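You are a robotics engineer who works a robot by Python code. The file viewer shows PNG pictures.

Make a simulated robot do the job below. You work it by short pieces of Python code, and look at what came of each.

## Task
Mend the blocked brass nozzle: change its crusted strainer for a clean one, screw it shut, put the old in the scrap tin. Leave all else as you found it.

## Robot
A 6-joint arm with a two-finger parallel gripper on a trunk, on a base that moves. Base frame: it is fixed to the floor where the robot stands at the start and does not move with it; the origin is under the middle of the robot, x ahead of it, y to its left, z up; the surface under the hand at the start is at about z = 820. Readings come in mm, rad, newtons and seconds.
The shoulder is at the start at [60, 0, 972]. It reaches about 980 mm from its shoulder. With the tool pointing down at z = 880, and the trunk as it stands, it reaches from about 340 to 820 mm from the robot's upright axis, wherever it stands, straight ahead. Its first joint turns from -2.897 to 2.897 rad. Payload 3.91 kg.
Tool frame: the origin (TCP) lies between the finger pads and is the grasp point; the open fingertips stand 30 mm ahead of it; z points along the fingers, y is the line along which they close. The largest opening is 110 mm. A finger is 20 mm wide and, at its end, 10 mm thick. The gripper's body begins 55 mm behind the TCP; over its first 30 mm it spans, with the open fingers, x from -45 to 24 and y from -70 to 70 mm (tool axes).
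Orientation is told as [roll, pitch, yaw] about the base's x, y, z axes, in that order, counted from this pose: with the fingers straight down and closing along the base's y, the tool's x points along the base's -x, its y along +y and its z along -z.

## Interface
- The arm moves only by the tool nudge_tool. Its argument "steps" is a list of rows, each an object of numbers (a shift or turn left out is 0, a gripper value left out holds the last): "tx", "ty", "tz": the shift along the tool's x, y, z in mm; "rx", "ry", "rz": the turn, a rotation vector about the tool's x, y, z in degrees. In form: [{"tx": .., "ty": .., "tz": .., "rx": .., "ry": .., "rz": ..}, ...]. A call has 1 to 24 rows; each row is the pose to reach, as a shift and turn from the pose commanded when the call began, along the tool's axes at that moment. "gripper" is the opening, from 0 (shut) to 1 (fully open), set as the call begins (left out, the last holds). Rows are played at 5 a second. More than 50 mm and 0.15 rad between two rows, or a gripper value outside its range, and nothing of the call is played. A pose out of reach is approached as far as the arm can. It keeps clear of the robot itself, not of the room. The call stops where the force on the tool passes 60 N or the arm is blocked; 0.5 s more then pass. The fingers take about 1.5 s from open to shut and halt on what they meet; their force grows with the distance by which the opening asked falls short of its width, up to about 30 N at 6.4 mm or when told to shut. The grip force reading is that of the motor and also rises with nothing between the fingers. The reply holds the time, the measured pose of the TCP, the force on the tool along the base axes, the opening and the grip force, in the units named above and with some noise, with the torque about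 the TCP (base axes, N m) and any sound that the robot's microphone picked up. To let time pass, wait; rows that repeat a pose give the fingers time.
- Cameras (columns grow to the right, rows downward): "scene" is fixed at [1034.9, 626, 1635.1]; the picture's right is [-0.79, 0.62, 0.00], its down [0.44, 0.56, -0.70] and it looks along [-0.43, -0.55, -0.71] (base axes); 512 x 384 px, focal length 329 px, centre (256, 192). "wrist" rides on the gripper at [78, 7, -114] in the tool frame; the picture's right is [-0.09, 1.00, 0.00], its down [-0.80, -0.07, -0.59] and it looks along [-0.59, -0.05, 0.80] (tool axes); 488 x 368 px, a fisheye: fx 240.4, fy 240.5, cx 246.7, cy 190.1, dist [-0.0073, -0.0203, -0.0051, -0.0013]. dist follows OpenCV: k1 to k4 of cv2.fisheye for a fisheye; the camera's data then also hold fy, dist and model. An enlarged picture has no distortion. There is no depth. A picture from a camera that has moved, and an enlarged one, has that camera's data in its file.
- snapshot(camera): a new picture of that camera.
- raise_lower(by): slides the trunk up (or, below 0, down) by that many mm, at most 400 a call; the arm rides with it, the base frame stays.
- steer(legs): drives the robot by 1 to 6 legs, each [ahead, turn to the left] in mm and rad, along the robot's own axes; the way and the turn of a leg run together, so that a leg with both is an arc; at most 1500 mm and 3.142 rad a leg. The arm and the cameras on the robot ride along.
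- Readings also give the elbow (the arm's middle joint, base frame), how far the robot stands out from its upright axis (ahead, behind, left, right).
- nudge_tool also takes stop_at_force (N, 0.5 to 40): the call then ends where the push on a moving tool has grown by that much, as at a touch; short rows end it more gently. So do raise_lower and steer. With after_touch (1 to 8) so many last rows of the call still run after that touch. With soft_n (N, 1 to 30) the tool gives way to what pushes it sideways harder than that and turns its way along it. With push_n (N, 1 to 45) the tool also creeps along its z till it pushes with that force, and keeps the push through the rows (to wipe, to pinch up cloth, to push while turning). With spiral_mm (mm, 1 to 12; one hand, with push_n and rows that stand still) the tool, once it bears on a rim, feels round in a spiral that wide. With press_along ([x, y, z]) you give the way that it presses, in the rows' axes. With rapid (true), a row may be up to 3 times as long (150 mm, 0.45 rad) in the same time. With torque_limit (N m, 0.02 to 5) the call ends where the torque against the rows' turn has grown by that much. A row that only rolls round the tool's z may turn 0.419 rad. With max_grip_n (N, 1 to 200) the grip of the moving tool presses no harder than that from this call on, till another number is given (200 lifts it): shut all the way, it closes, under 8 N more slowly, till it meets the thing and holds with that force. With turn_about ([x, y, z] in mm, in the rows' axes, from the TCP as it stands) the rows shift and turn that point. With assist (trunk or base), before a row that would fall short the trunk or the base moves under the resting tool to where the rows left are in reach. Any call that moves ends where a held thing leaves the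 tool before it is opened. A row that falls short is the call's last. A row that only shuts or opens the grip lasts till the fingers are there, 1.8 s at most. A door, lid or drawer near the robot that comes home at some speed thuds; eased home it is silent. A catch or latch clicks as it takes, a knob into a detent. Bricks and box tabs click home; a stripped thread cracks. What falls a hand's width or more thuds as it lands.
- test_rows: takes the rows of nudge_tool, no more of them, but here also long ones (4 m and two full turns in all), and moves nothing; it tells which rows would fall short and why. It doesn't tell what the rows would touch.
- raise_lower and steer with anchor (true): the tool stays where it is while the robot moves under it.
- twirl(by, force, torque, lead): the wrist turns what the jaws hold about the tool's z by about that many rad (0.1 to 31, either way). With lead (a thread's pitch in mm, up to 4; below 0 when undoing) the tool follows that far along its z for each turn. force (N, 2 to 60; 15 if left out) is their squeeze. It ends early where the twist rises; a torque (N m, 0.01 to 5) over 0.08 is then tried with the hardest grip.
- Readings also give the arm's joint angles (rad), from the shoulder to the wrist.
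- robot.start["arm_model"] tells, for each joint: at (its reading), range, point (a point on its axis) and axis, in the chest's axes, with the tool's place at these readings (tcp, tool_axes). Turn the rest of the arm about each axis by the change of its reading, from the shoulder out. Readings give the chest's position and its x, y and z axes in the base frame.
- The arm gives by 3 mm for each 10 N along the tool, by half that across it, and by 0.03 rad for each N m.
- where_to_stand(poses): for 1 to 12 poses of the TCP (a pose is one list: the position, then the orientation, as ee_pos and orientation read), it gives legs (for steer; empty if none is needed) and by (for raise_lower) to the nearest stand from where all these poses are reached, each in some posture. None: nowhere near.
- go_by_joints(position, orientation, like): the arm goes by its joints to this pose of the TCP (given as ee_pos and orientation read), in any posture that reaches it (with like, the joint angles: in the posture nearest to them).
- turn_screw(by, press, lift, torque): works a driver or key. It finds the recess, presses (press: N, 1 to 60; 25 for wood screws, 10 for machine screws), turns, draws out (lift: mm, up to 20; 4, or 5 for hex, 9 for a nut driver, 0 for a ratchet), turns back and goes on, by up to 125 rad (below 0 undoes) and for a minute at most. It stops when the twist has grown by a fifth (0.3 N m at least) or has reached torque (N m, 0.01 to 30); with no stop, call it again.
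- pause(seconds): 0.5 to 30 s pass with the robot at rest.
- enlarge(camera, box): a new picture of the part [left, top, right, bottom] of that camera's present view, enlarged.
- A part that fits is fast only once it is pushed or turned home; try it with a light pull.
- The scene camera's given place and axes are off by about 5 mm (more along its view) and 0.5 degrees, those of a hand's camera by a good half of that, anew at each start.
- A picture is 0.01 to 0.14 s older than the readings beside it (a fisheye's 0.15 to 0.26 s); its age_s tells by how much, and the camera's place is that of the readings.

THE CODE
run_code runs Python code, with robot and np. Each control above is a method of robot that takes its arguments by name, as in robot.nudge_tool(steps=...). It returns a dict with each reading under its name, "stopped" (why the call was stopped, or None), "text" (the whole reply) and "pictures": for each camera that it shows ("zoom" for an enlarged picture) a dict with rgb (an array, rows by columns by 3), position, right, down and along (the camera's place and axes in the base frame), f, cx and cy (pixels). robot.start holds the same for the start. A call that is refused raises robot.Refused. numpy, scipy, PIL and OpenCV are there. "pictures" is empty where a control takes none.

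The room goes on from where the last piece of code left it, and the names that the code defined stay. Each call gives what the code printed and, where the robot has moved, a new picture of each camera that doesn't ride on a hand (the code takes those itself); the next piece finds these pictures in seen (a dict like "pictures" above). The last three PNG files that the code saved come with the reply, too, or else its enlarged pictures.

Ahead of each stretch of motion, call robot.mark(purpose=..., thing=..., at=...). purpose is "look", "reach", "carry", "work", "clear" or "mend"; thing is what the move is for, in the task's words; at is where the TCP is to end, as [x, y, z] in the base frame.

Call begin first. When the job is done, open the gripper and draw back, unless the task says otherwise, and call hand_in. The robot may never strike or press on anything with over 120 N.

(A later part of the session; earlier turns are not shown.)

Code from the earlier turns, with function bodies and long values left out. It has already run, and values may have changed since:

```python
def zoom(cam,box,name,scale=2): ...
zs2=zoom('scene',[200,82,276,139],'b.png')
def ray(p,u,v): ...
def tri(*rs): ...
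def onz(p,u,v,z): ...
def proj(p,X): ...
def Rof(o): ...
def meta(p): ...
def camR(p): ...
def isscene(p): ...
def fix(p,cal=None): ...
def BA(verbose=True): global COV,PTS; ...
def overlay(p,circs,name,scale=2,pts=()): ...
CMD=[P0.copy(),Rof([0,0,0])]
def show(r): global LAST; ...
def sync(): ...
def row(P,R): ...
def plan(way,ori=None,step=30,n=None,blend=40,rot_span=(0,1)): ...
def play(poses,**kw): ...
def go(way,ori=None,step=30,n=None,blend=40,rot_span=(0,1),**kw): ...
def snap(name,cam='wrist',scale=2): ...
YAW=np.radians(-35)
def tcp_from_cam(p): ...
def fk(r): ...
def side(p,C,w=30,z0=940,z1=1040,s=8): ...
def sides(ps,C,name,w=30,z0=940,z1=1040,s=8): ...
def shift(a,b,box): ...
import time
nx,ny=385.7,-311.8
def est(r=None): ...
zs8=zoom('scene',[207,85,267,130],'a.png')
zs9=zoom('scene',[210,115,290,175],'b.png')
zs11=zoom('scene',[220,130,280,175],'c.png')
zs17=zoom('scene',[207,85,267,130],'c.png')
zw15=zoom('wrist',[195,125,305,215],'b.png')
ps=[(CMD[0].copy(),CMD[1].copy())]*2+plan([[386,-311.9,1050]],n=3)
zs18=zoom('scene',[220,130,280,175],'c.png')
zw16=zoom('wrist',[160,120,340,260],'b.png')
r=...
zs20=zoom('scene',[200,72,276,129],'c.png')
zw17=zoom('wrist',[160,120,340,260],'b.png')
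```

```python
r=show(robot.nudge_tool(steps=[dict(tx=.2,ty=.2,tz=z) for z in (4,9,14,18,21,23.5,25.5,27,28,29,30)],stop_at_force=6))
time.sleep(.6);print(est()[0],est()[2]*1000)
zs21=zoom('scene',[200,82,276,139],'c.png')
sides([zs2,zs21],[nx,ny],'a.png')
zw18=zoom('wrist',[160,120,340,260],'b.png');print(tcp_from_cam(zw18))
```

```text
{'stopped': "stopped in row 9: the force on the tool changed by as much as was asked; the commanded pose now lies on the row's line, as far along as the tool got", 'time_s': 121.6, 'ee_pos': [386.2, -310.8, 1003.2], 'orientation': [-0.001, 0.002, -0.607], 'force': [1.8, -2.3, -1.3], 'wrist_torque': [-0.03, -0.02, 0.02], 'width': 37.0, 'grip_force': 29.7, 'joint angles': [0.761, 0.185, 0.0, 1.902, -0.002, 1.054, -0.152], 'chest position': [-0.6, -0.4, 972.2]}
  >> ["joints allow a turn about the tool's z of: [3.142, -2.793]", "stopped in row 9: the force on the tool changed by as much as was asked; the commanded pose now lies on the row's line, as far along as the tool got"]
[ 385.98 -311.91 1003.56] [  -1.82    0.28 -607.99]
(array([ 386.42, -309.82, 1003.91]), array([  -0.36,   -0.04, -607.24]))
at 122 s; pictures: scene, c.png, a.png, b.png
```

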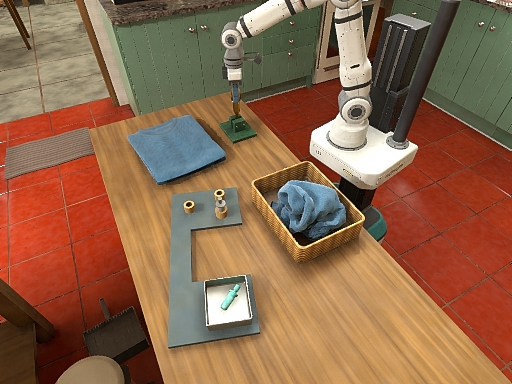

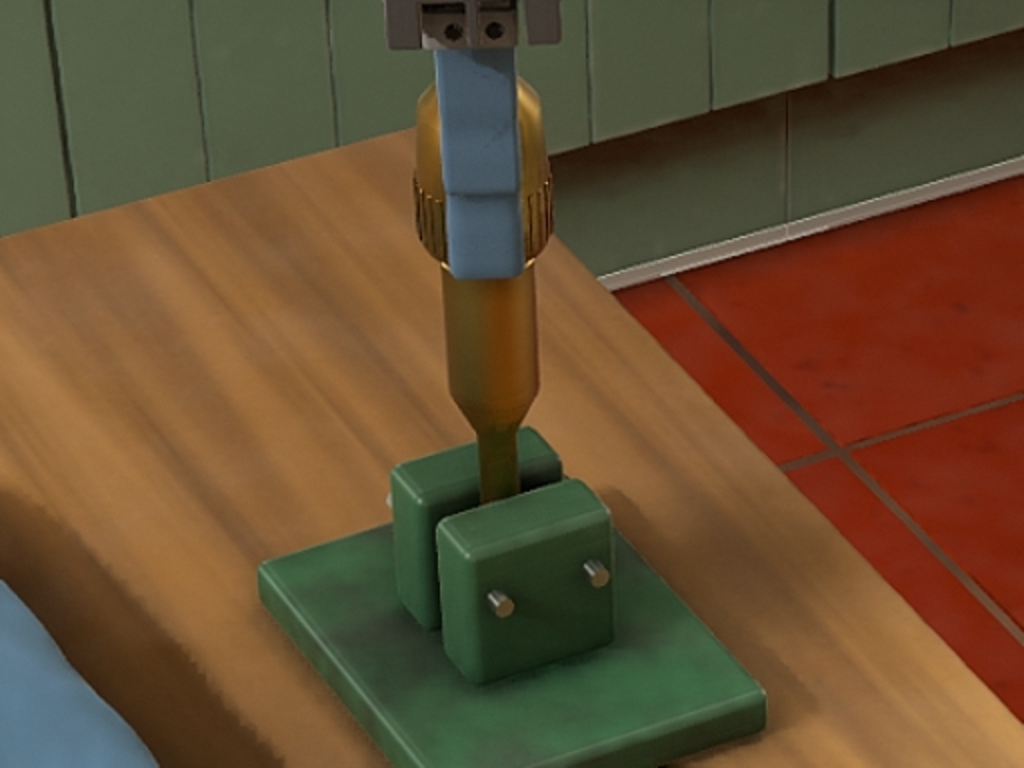

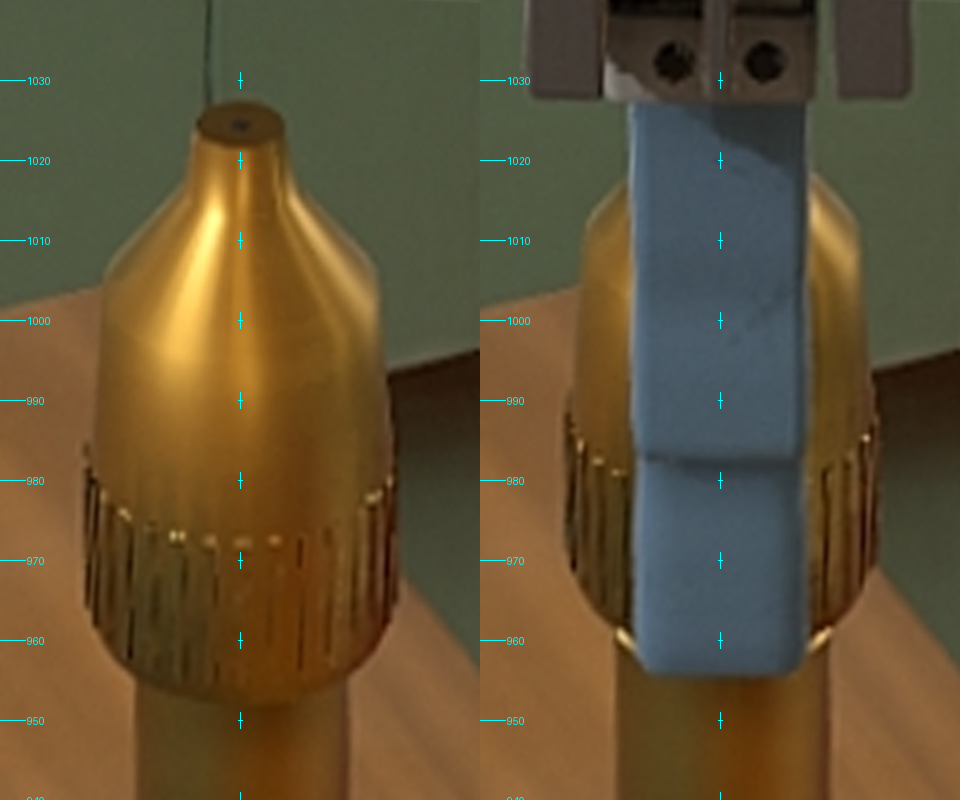

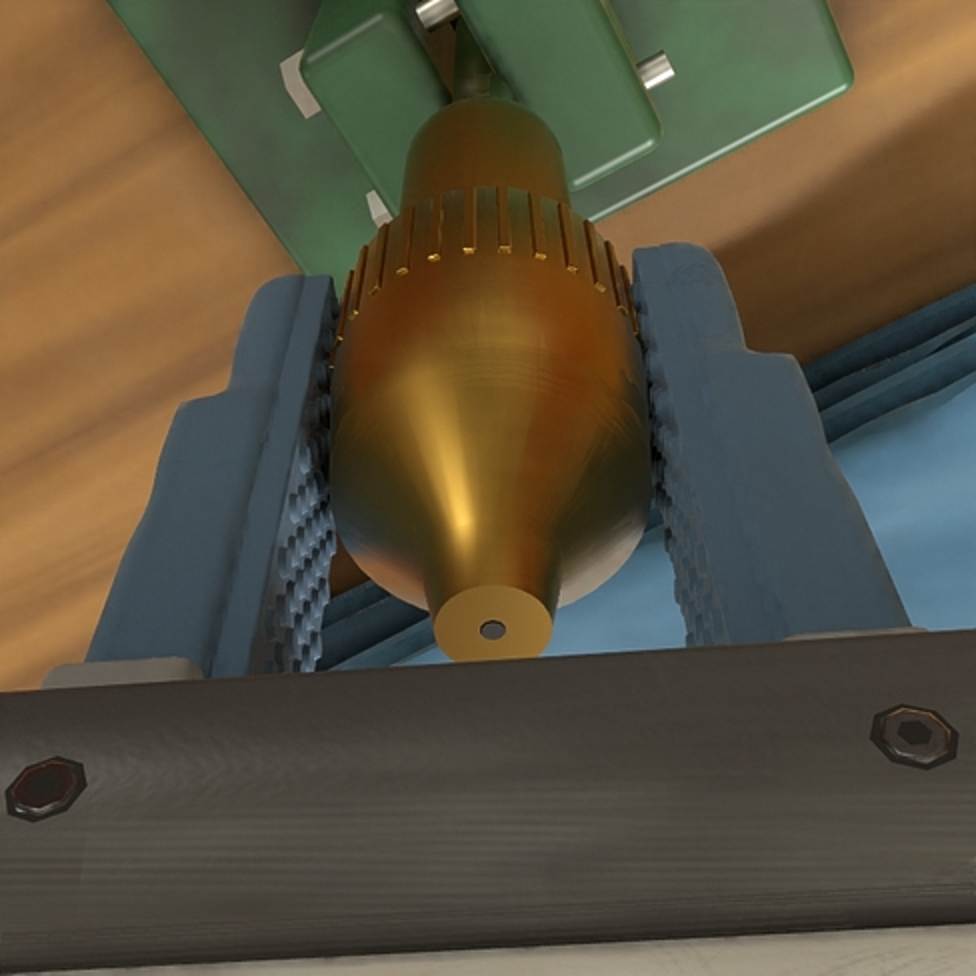

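```python
robot.mark(purpose='work',thing='cap of the brass nozzle',at=[nx,ny,997])
r=show(robot.nudge_tool(steps=[dict(tx=-.5,ty=-.2,tz=1.5)]))
r=show(robot.twirl(by=5.3,force=25,torque=.3,lead=1.5))
time.sleep(.6);print(est()[0],est()[2]*1000)
zs22=zoom('scene',[200,82,276,139],'c.png')
sides([zs2,zs21,zs22],[nx,ny],'a.png')
zw19=zoom('wrist',[160,120,340,260],'b.png');print(tcp_from_cam(zw19))
```

```text
{'stopped': None, 'time_s': 121.9, 'ee_pos': [386.2, -310.8, 1003.2], 'orientation': [-0.001, 0.002, -0.607], 'force': [1.6, -4.5, 1.9], 'wrist_torque': [-0.03, 0.02, 0.01], 'width': 37.0, 'grip_force': 30.0, 'joint angles': [0.761, 0.185, 0.0, 1.902, -0.002, 1.054, -0.152], 'chest position': [-0.7, -0.5, 972.3]}
  >> ["joints allow a turn about the tool's z of: [3.142, -2.793]"]
{'stopped': None, 'time_s': 133.6, 'ee_pos': [386.0, -311.3, 1002.5], 'orientation': [0.0, 0.001, -2.768], 'force': [1.0, -0.2, 0.2], 'wrist_torque': [0.03, 0.0, 0.0], 'width': 57.1, 'grip_force': 0.0, 'joint angles': [0.763, 0.187, 0.0, 1.902, 0.0, 1.052, 2.005], 'chest position': [-0.8, -0.2, 972.3]}
  >> ['mean force: [-0.52, -0.13, -0.99]', 'fingers rolled: 5.306', 'strokes: 3']
[ 385.73 -312.44 1002.97] [    0.43     0.07 -2767.97]
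(array([ 387.99, -311.12, 1002.24]), array([   -1.04,    -1.66, -2765.65]))
at 134 s; pictures: scene, c.png, a.png, b.png
```

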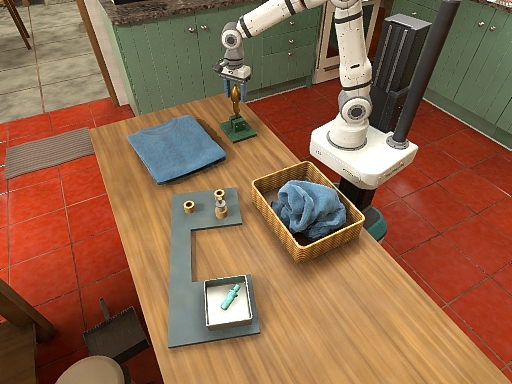

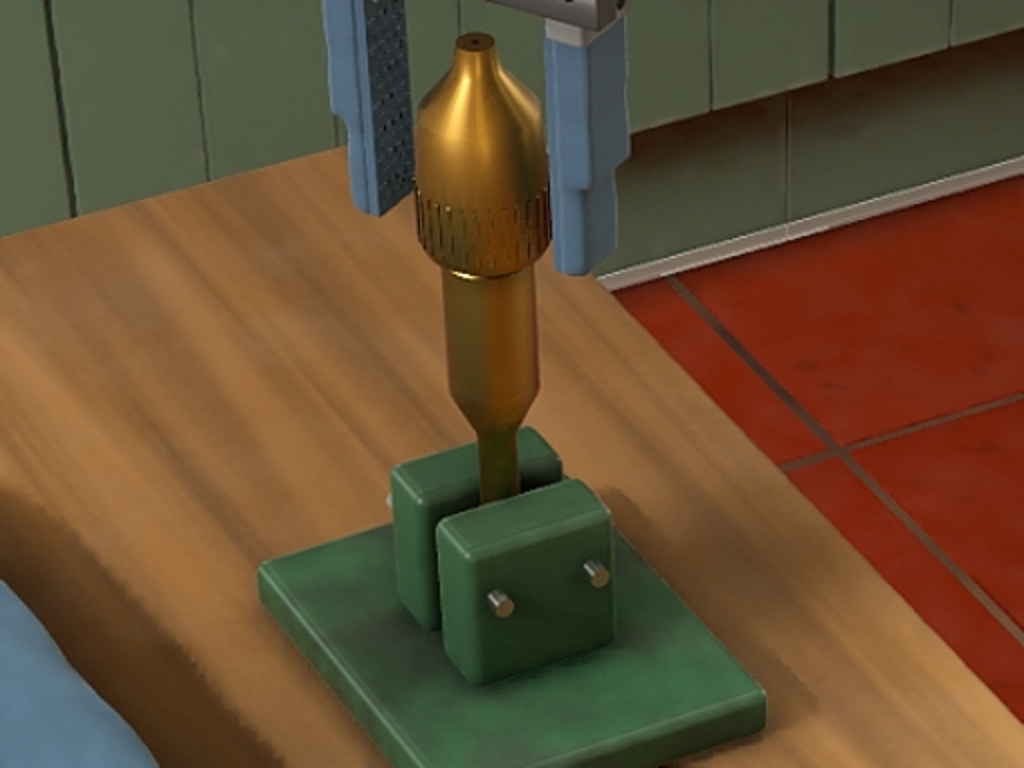

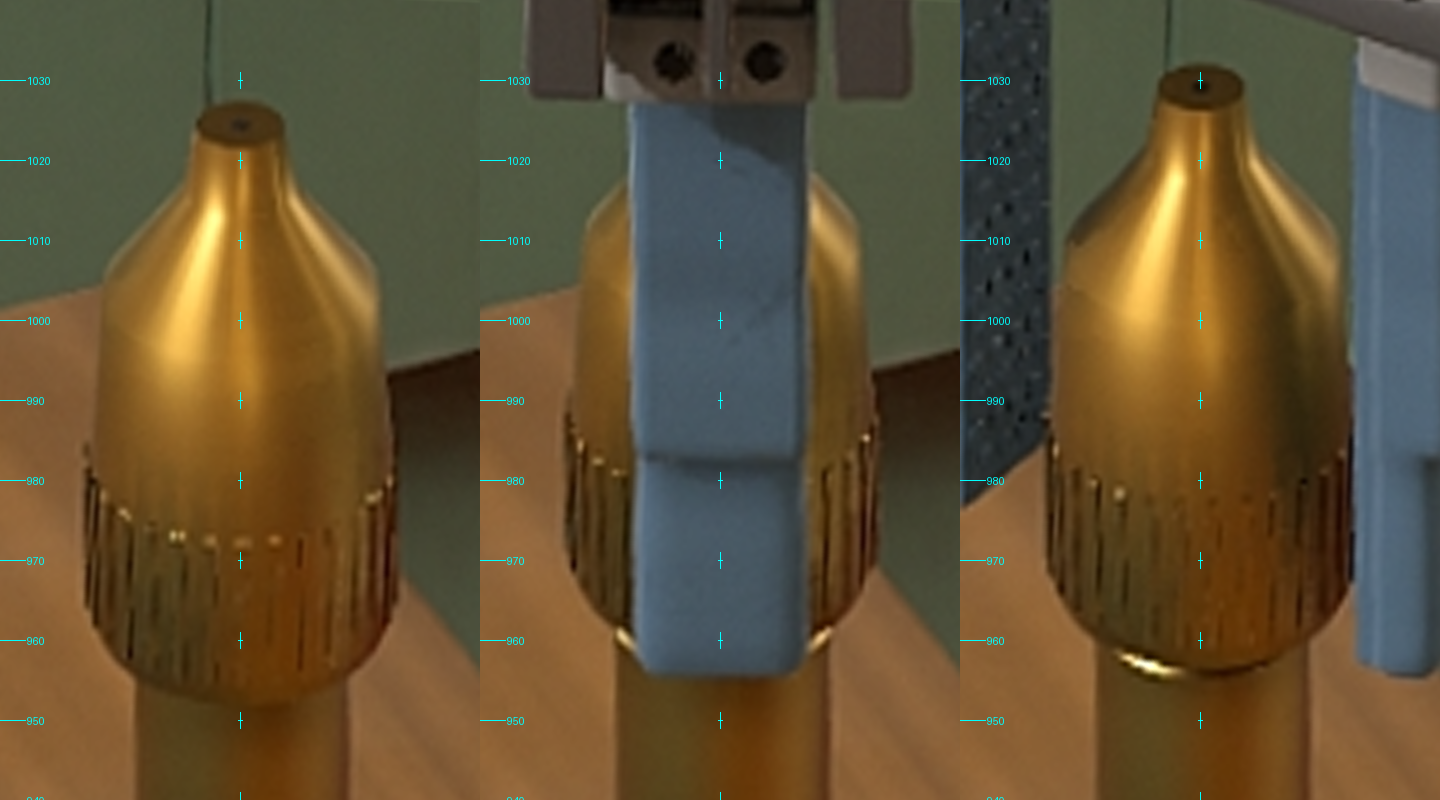

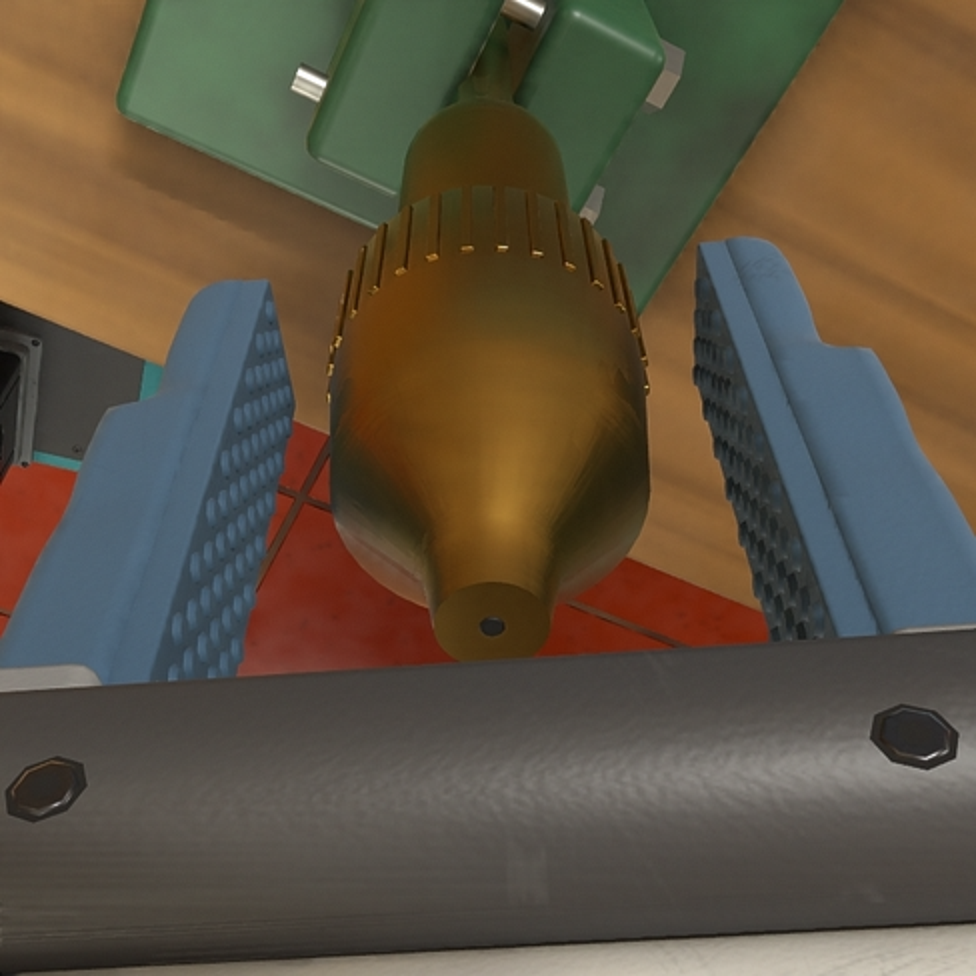

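```python
r=show(robot.twirl(by=25,force=25,torque=.8,lead=1.5))
time.sleep(.6);print(est()[0],est()[2]*1000)
zs23=zoom('scene',[200,82,276,139],'c.png')
sides([zs2,zs22,zs23],[nx,ny],'a.png')
zw20=zoom('wrist',[160,120,340,260],'b.png');print(tcp_from_cam(zw20))
```

```text
{'stopped': 'it turns too hard, or the strokes slip, at about 0.62 N m', 'time_s': 189.0, 'ee_pos': [386.1, -312.4, 997.3], 'orientation': [-0.002, 0.006, -0.992], 'force': [0.7, -0.1, 0.2], 'wrist_torque': [-0.01, -0.05, -0.03], 'width': 56.5, 'grip_force': 0.1, 'joint angles': [0.763, 0.194, 0.0, 1.906, 0.0, 1.047, 0.23], 'chest position': [-0.8, -0.2, 972.2]}
  >> ['mean force: [0.12, 0.19, 0.35]', 'fingers rolled: 19.949', 'strokes: 9', 'stopped: it turns too hard, or the strokes slip, at about 0.62 N m']
[ 385.59 -312.28  998.35] [  -1.39    5.4  -992.98]
(array([ 385.91, -310.89,  997.16]), array([   0.52,    4.44, -993.8 ]))
at 189 s; pictures: scene, c.png, a.png, b.png
```

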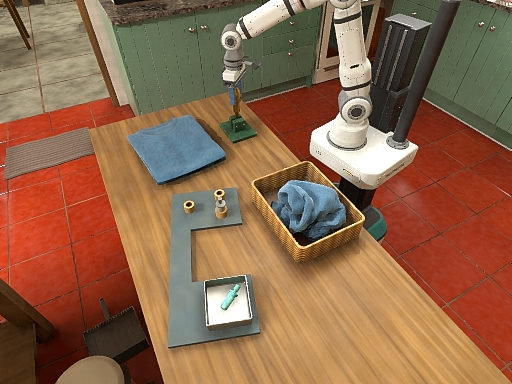

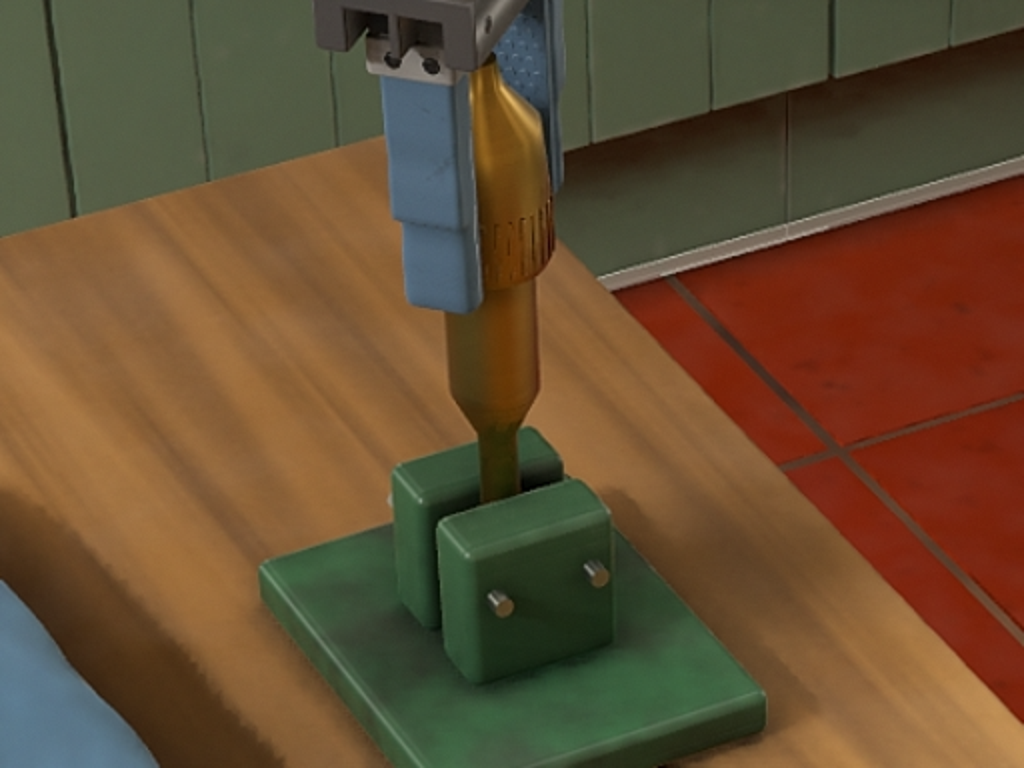

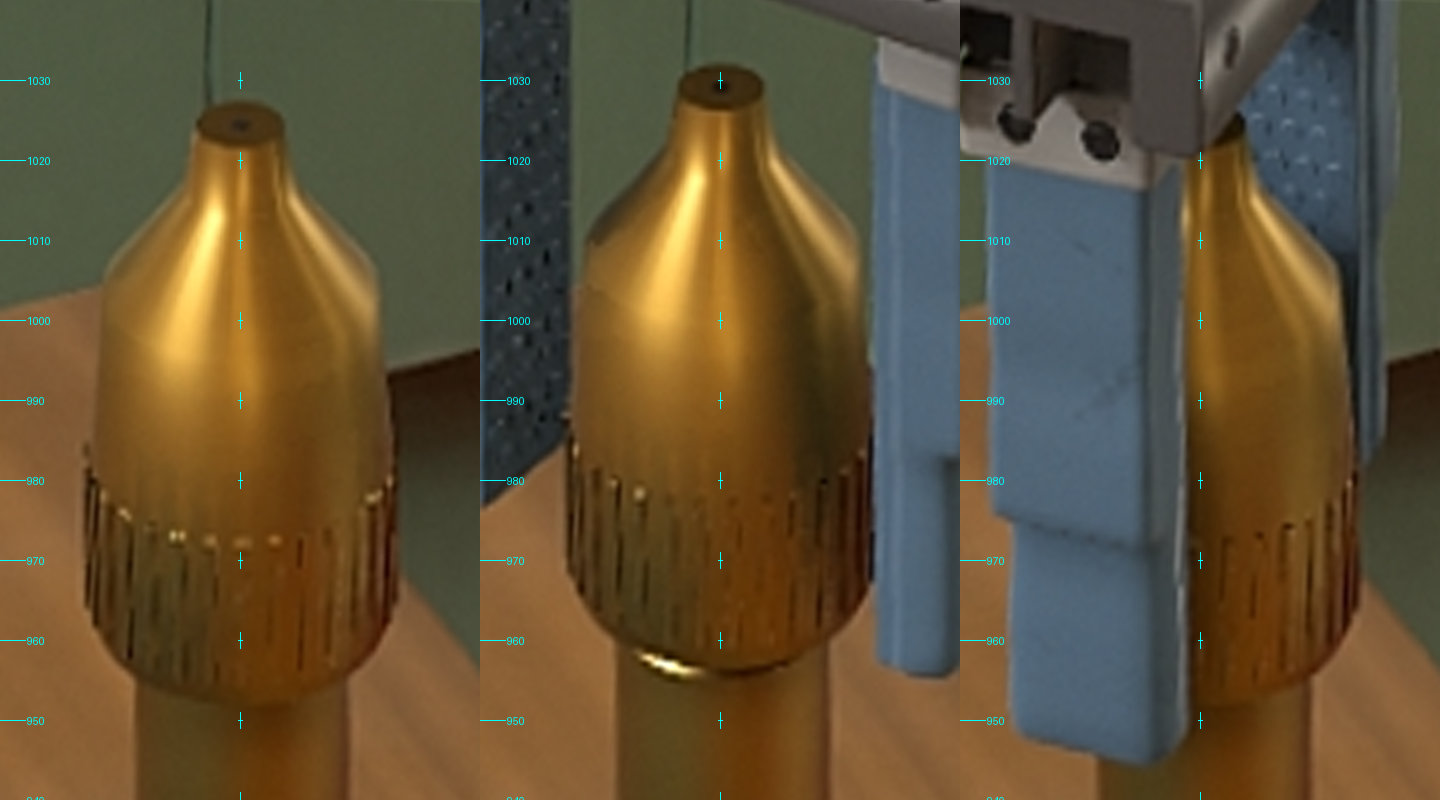

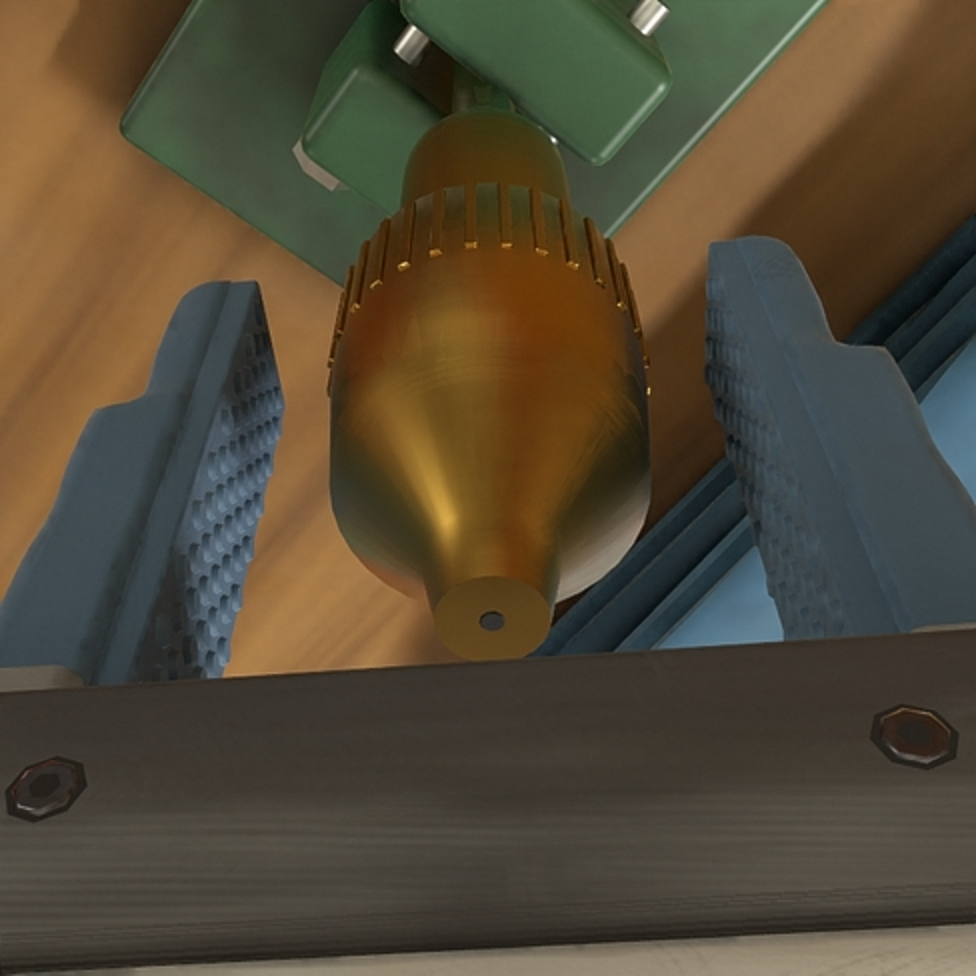

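```python
sync()
robot.mark(purpose='clear',thing='brass nozzle',at=[350,-320,1130])
r=go([[386,-312.3,1085],[350,-320,1130]],n=7,blend=25,gripper=1)
time.sleep(.6)
zs24=zoom('scene',[200,82,276,139],'c.png')
sides([zs2,zs24],[nx,ny],'a.png')
A=side(zs2,[nx,ny]);B=side(zs24,[nx,ny])
for b in [(180,90,300,200),(90,200,140,330),(335,200,400,330)]:
    s,c=shift(A,B,b);print(s/8,c)
zs25=zoom('scene',[120,170,340,345],'b.png')
zs26=zoom('scene',[190,268,270,336],'c.png')
```

```text
{'stopped': None, 'time_s': 190.8, 'ee_pos': [350.4, -317.4, 1127.9], 'orientation': [0.0, 0.004, -0.994], 'force': [-0.1, 0.0, 0.1], 'wrist_torque': [0.0, -0.01, -0.04], 'width': 109.7, 'grip_force': 0.1, 'joint angles': [0.833, 0.058, 0.0, 1.709, 0.0, 1.379, 0.161], 'chest position': [-0.8, -0.2, 972.2]}
  >> ["joints allow a turn about the tool's z of: [2.793, -3.142]"]
[0.24 0.01] 0.988
[0.25 0.  ] 0.98
[0.28 0.12] 0.994
at 191 s; pictures: scene, a.png, b.png, c.png
```

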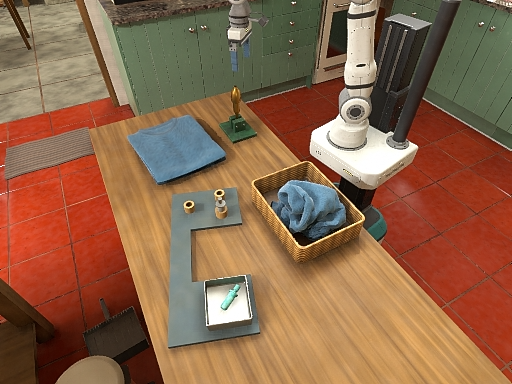

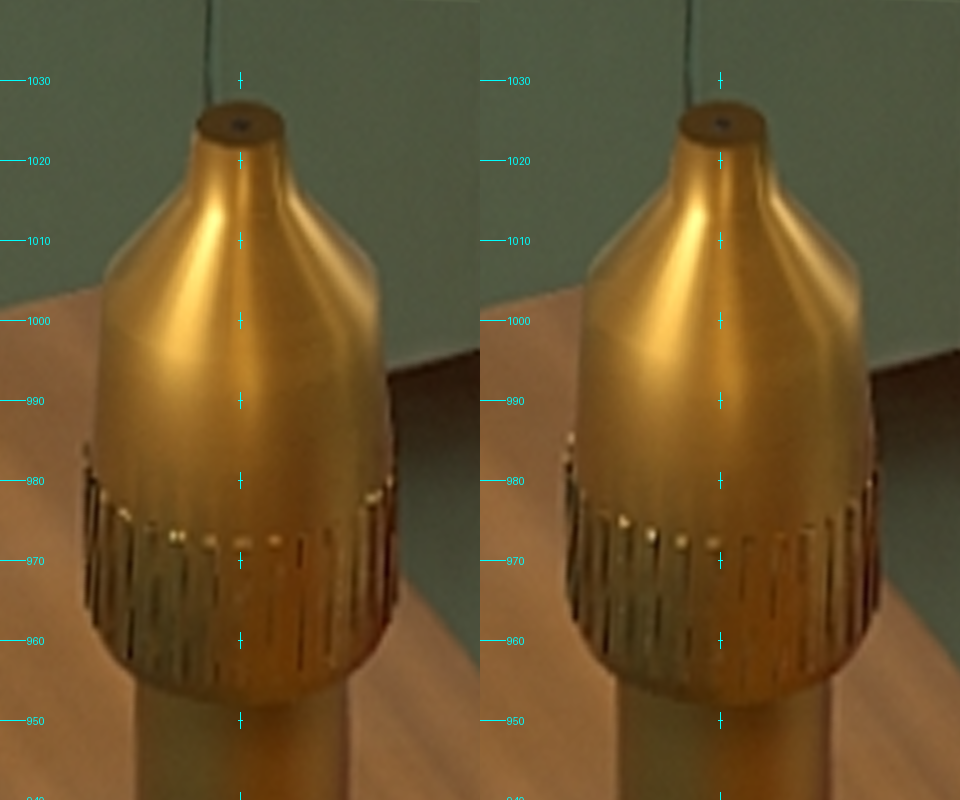

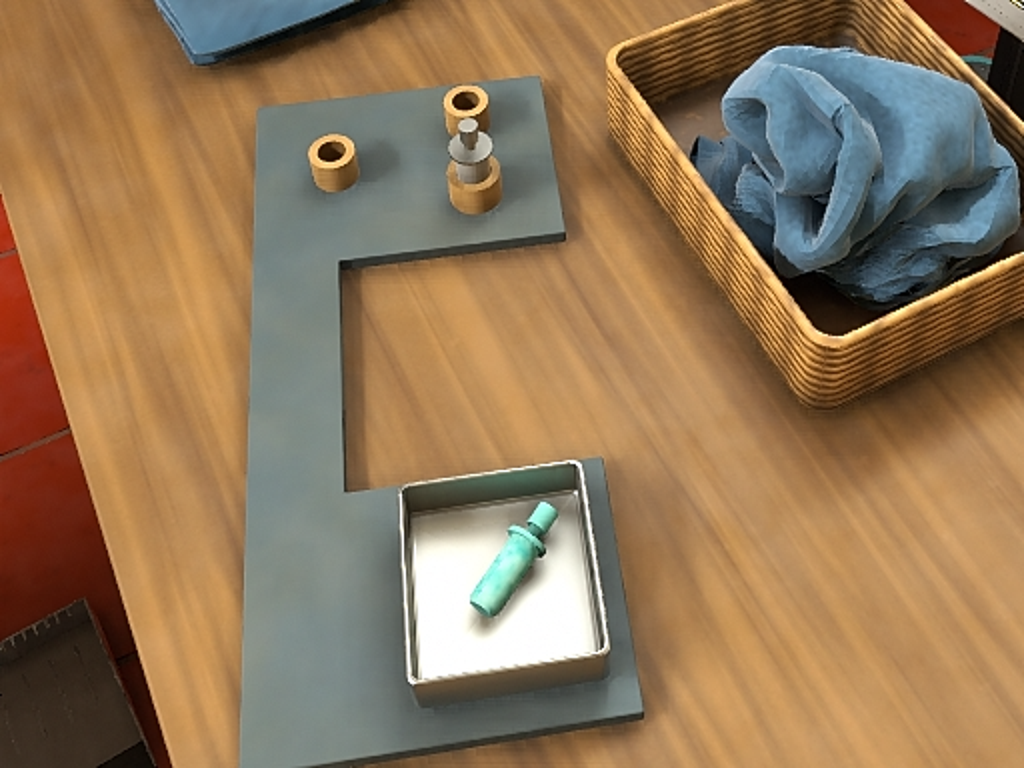

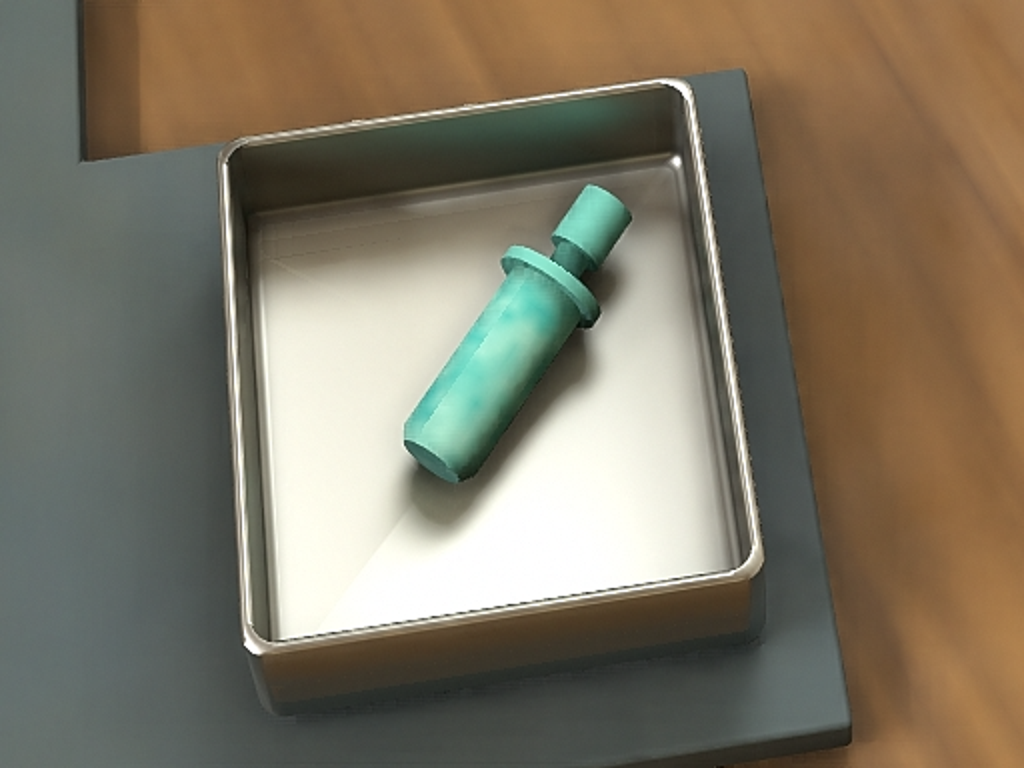

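Request:
hand_in()

```text
Handed in.
```

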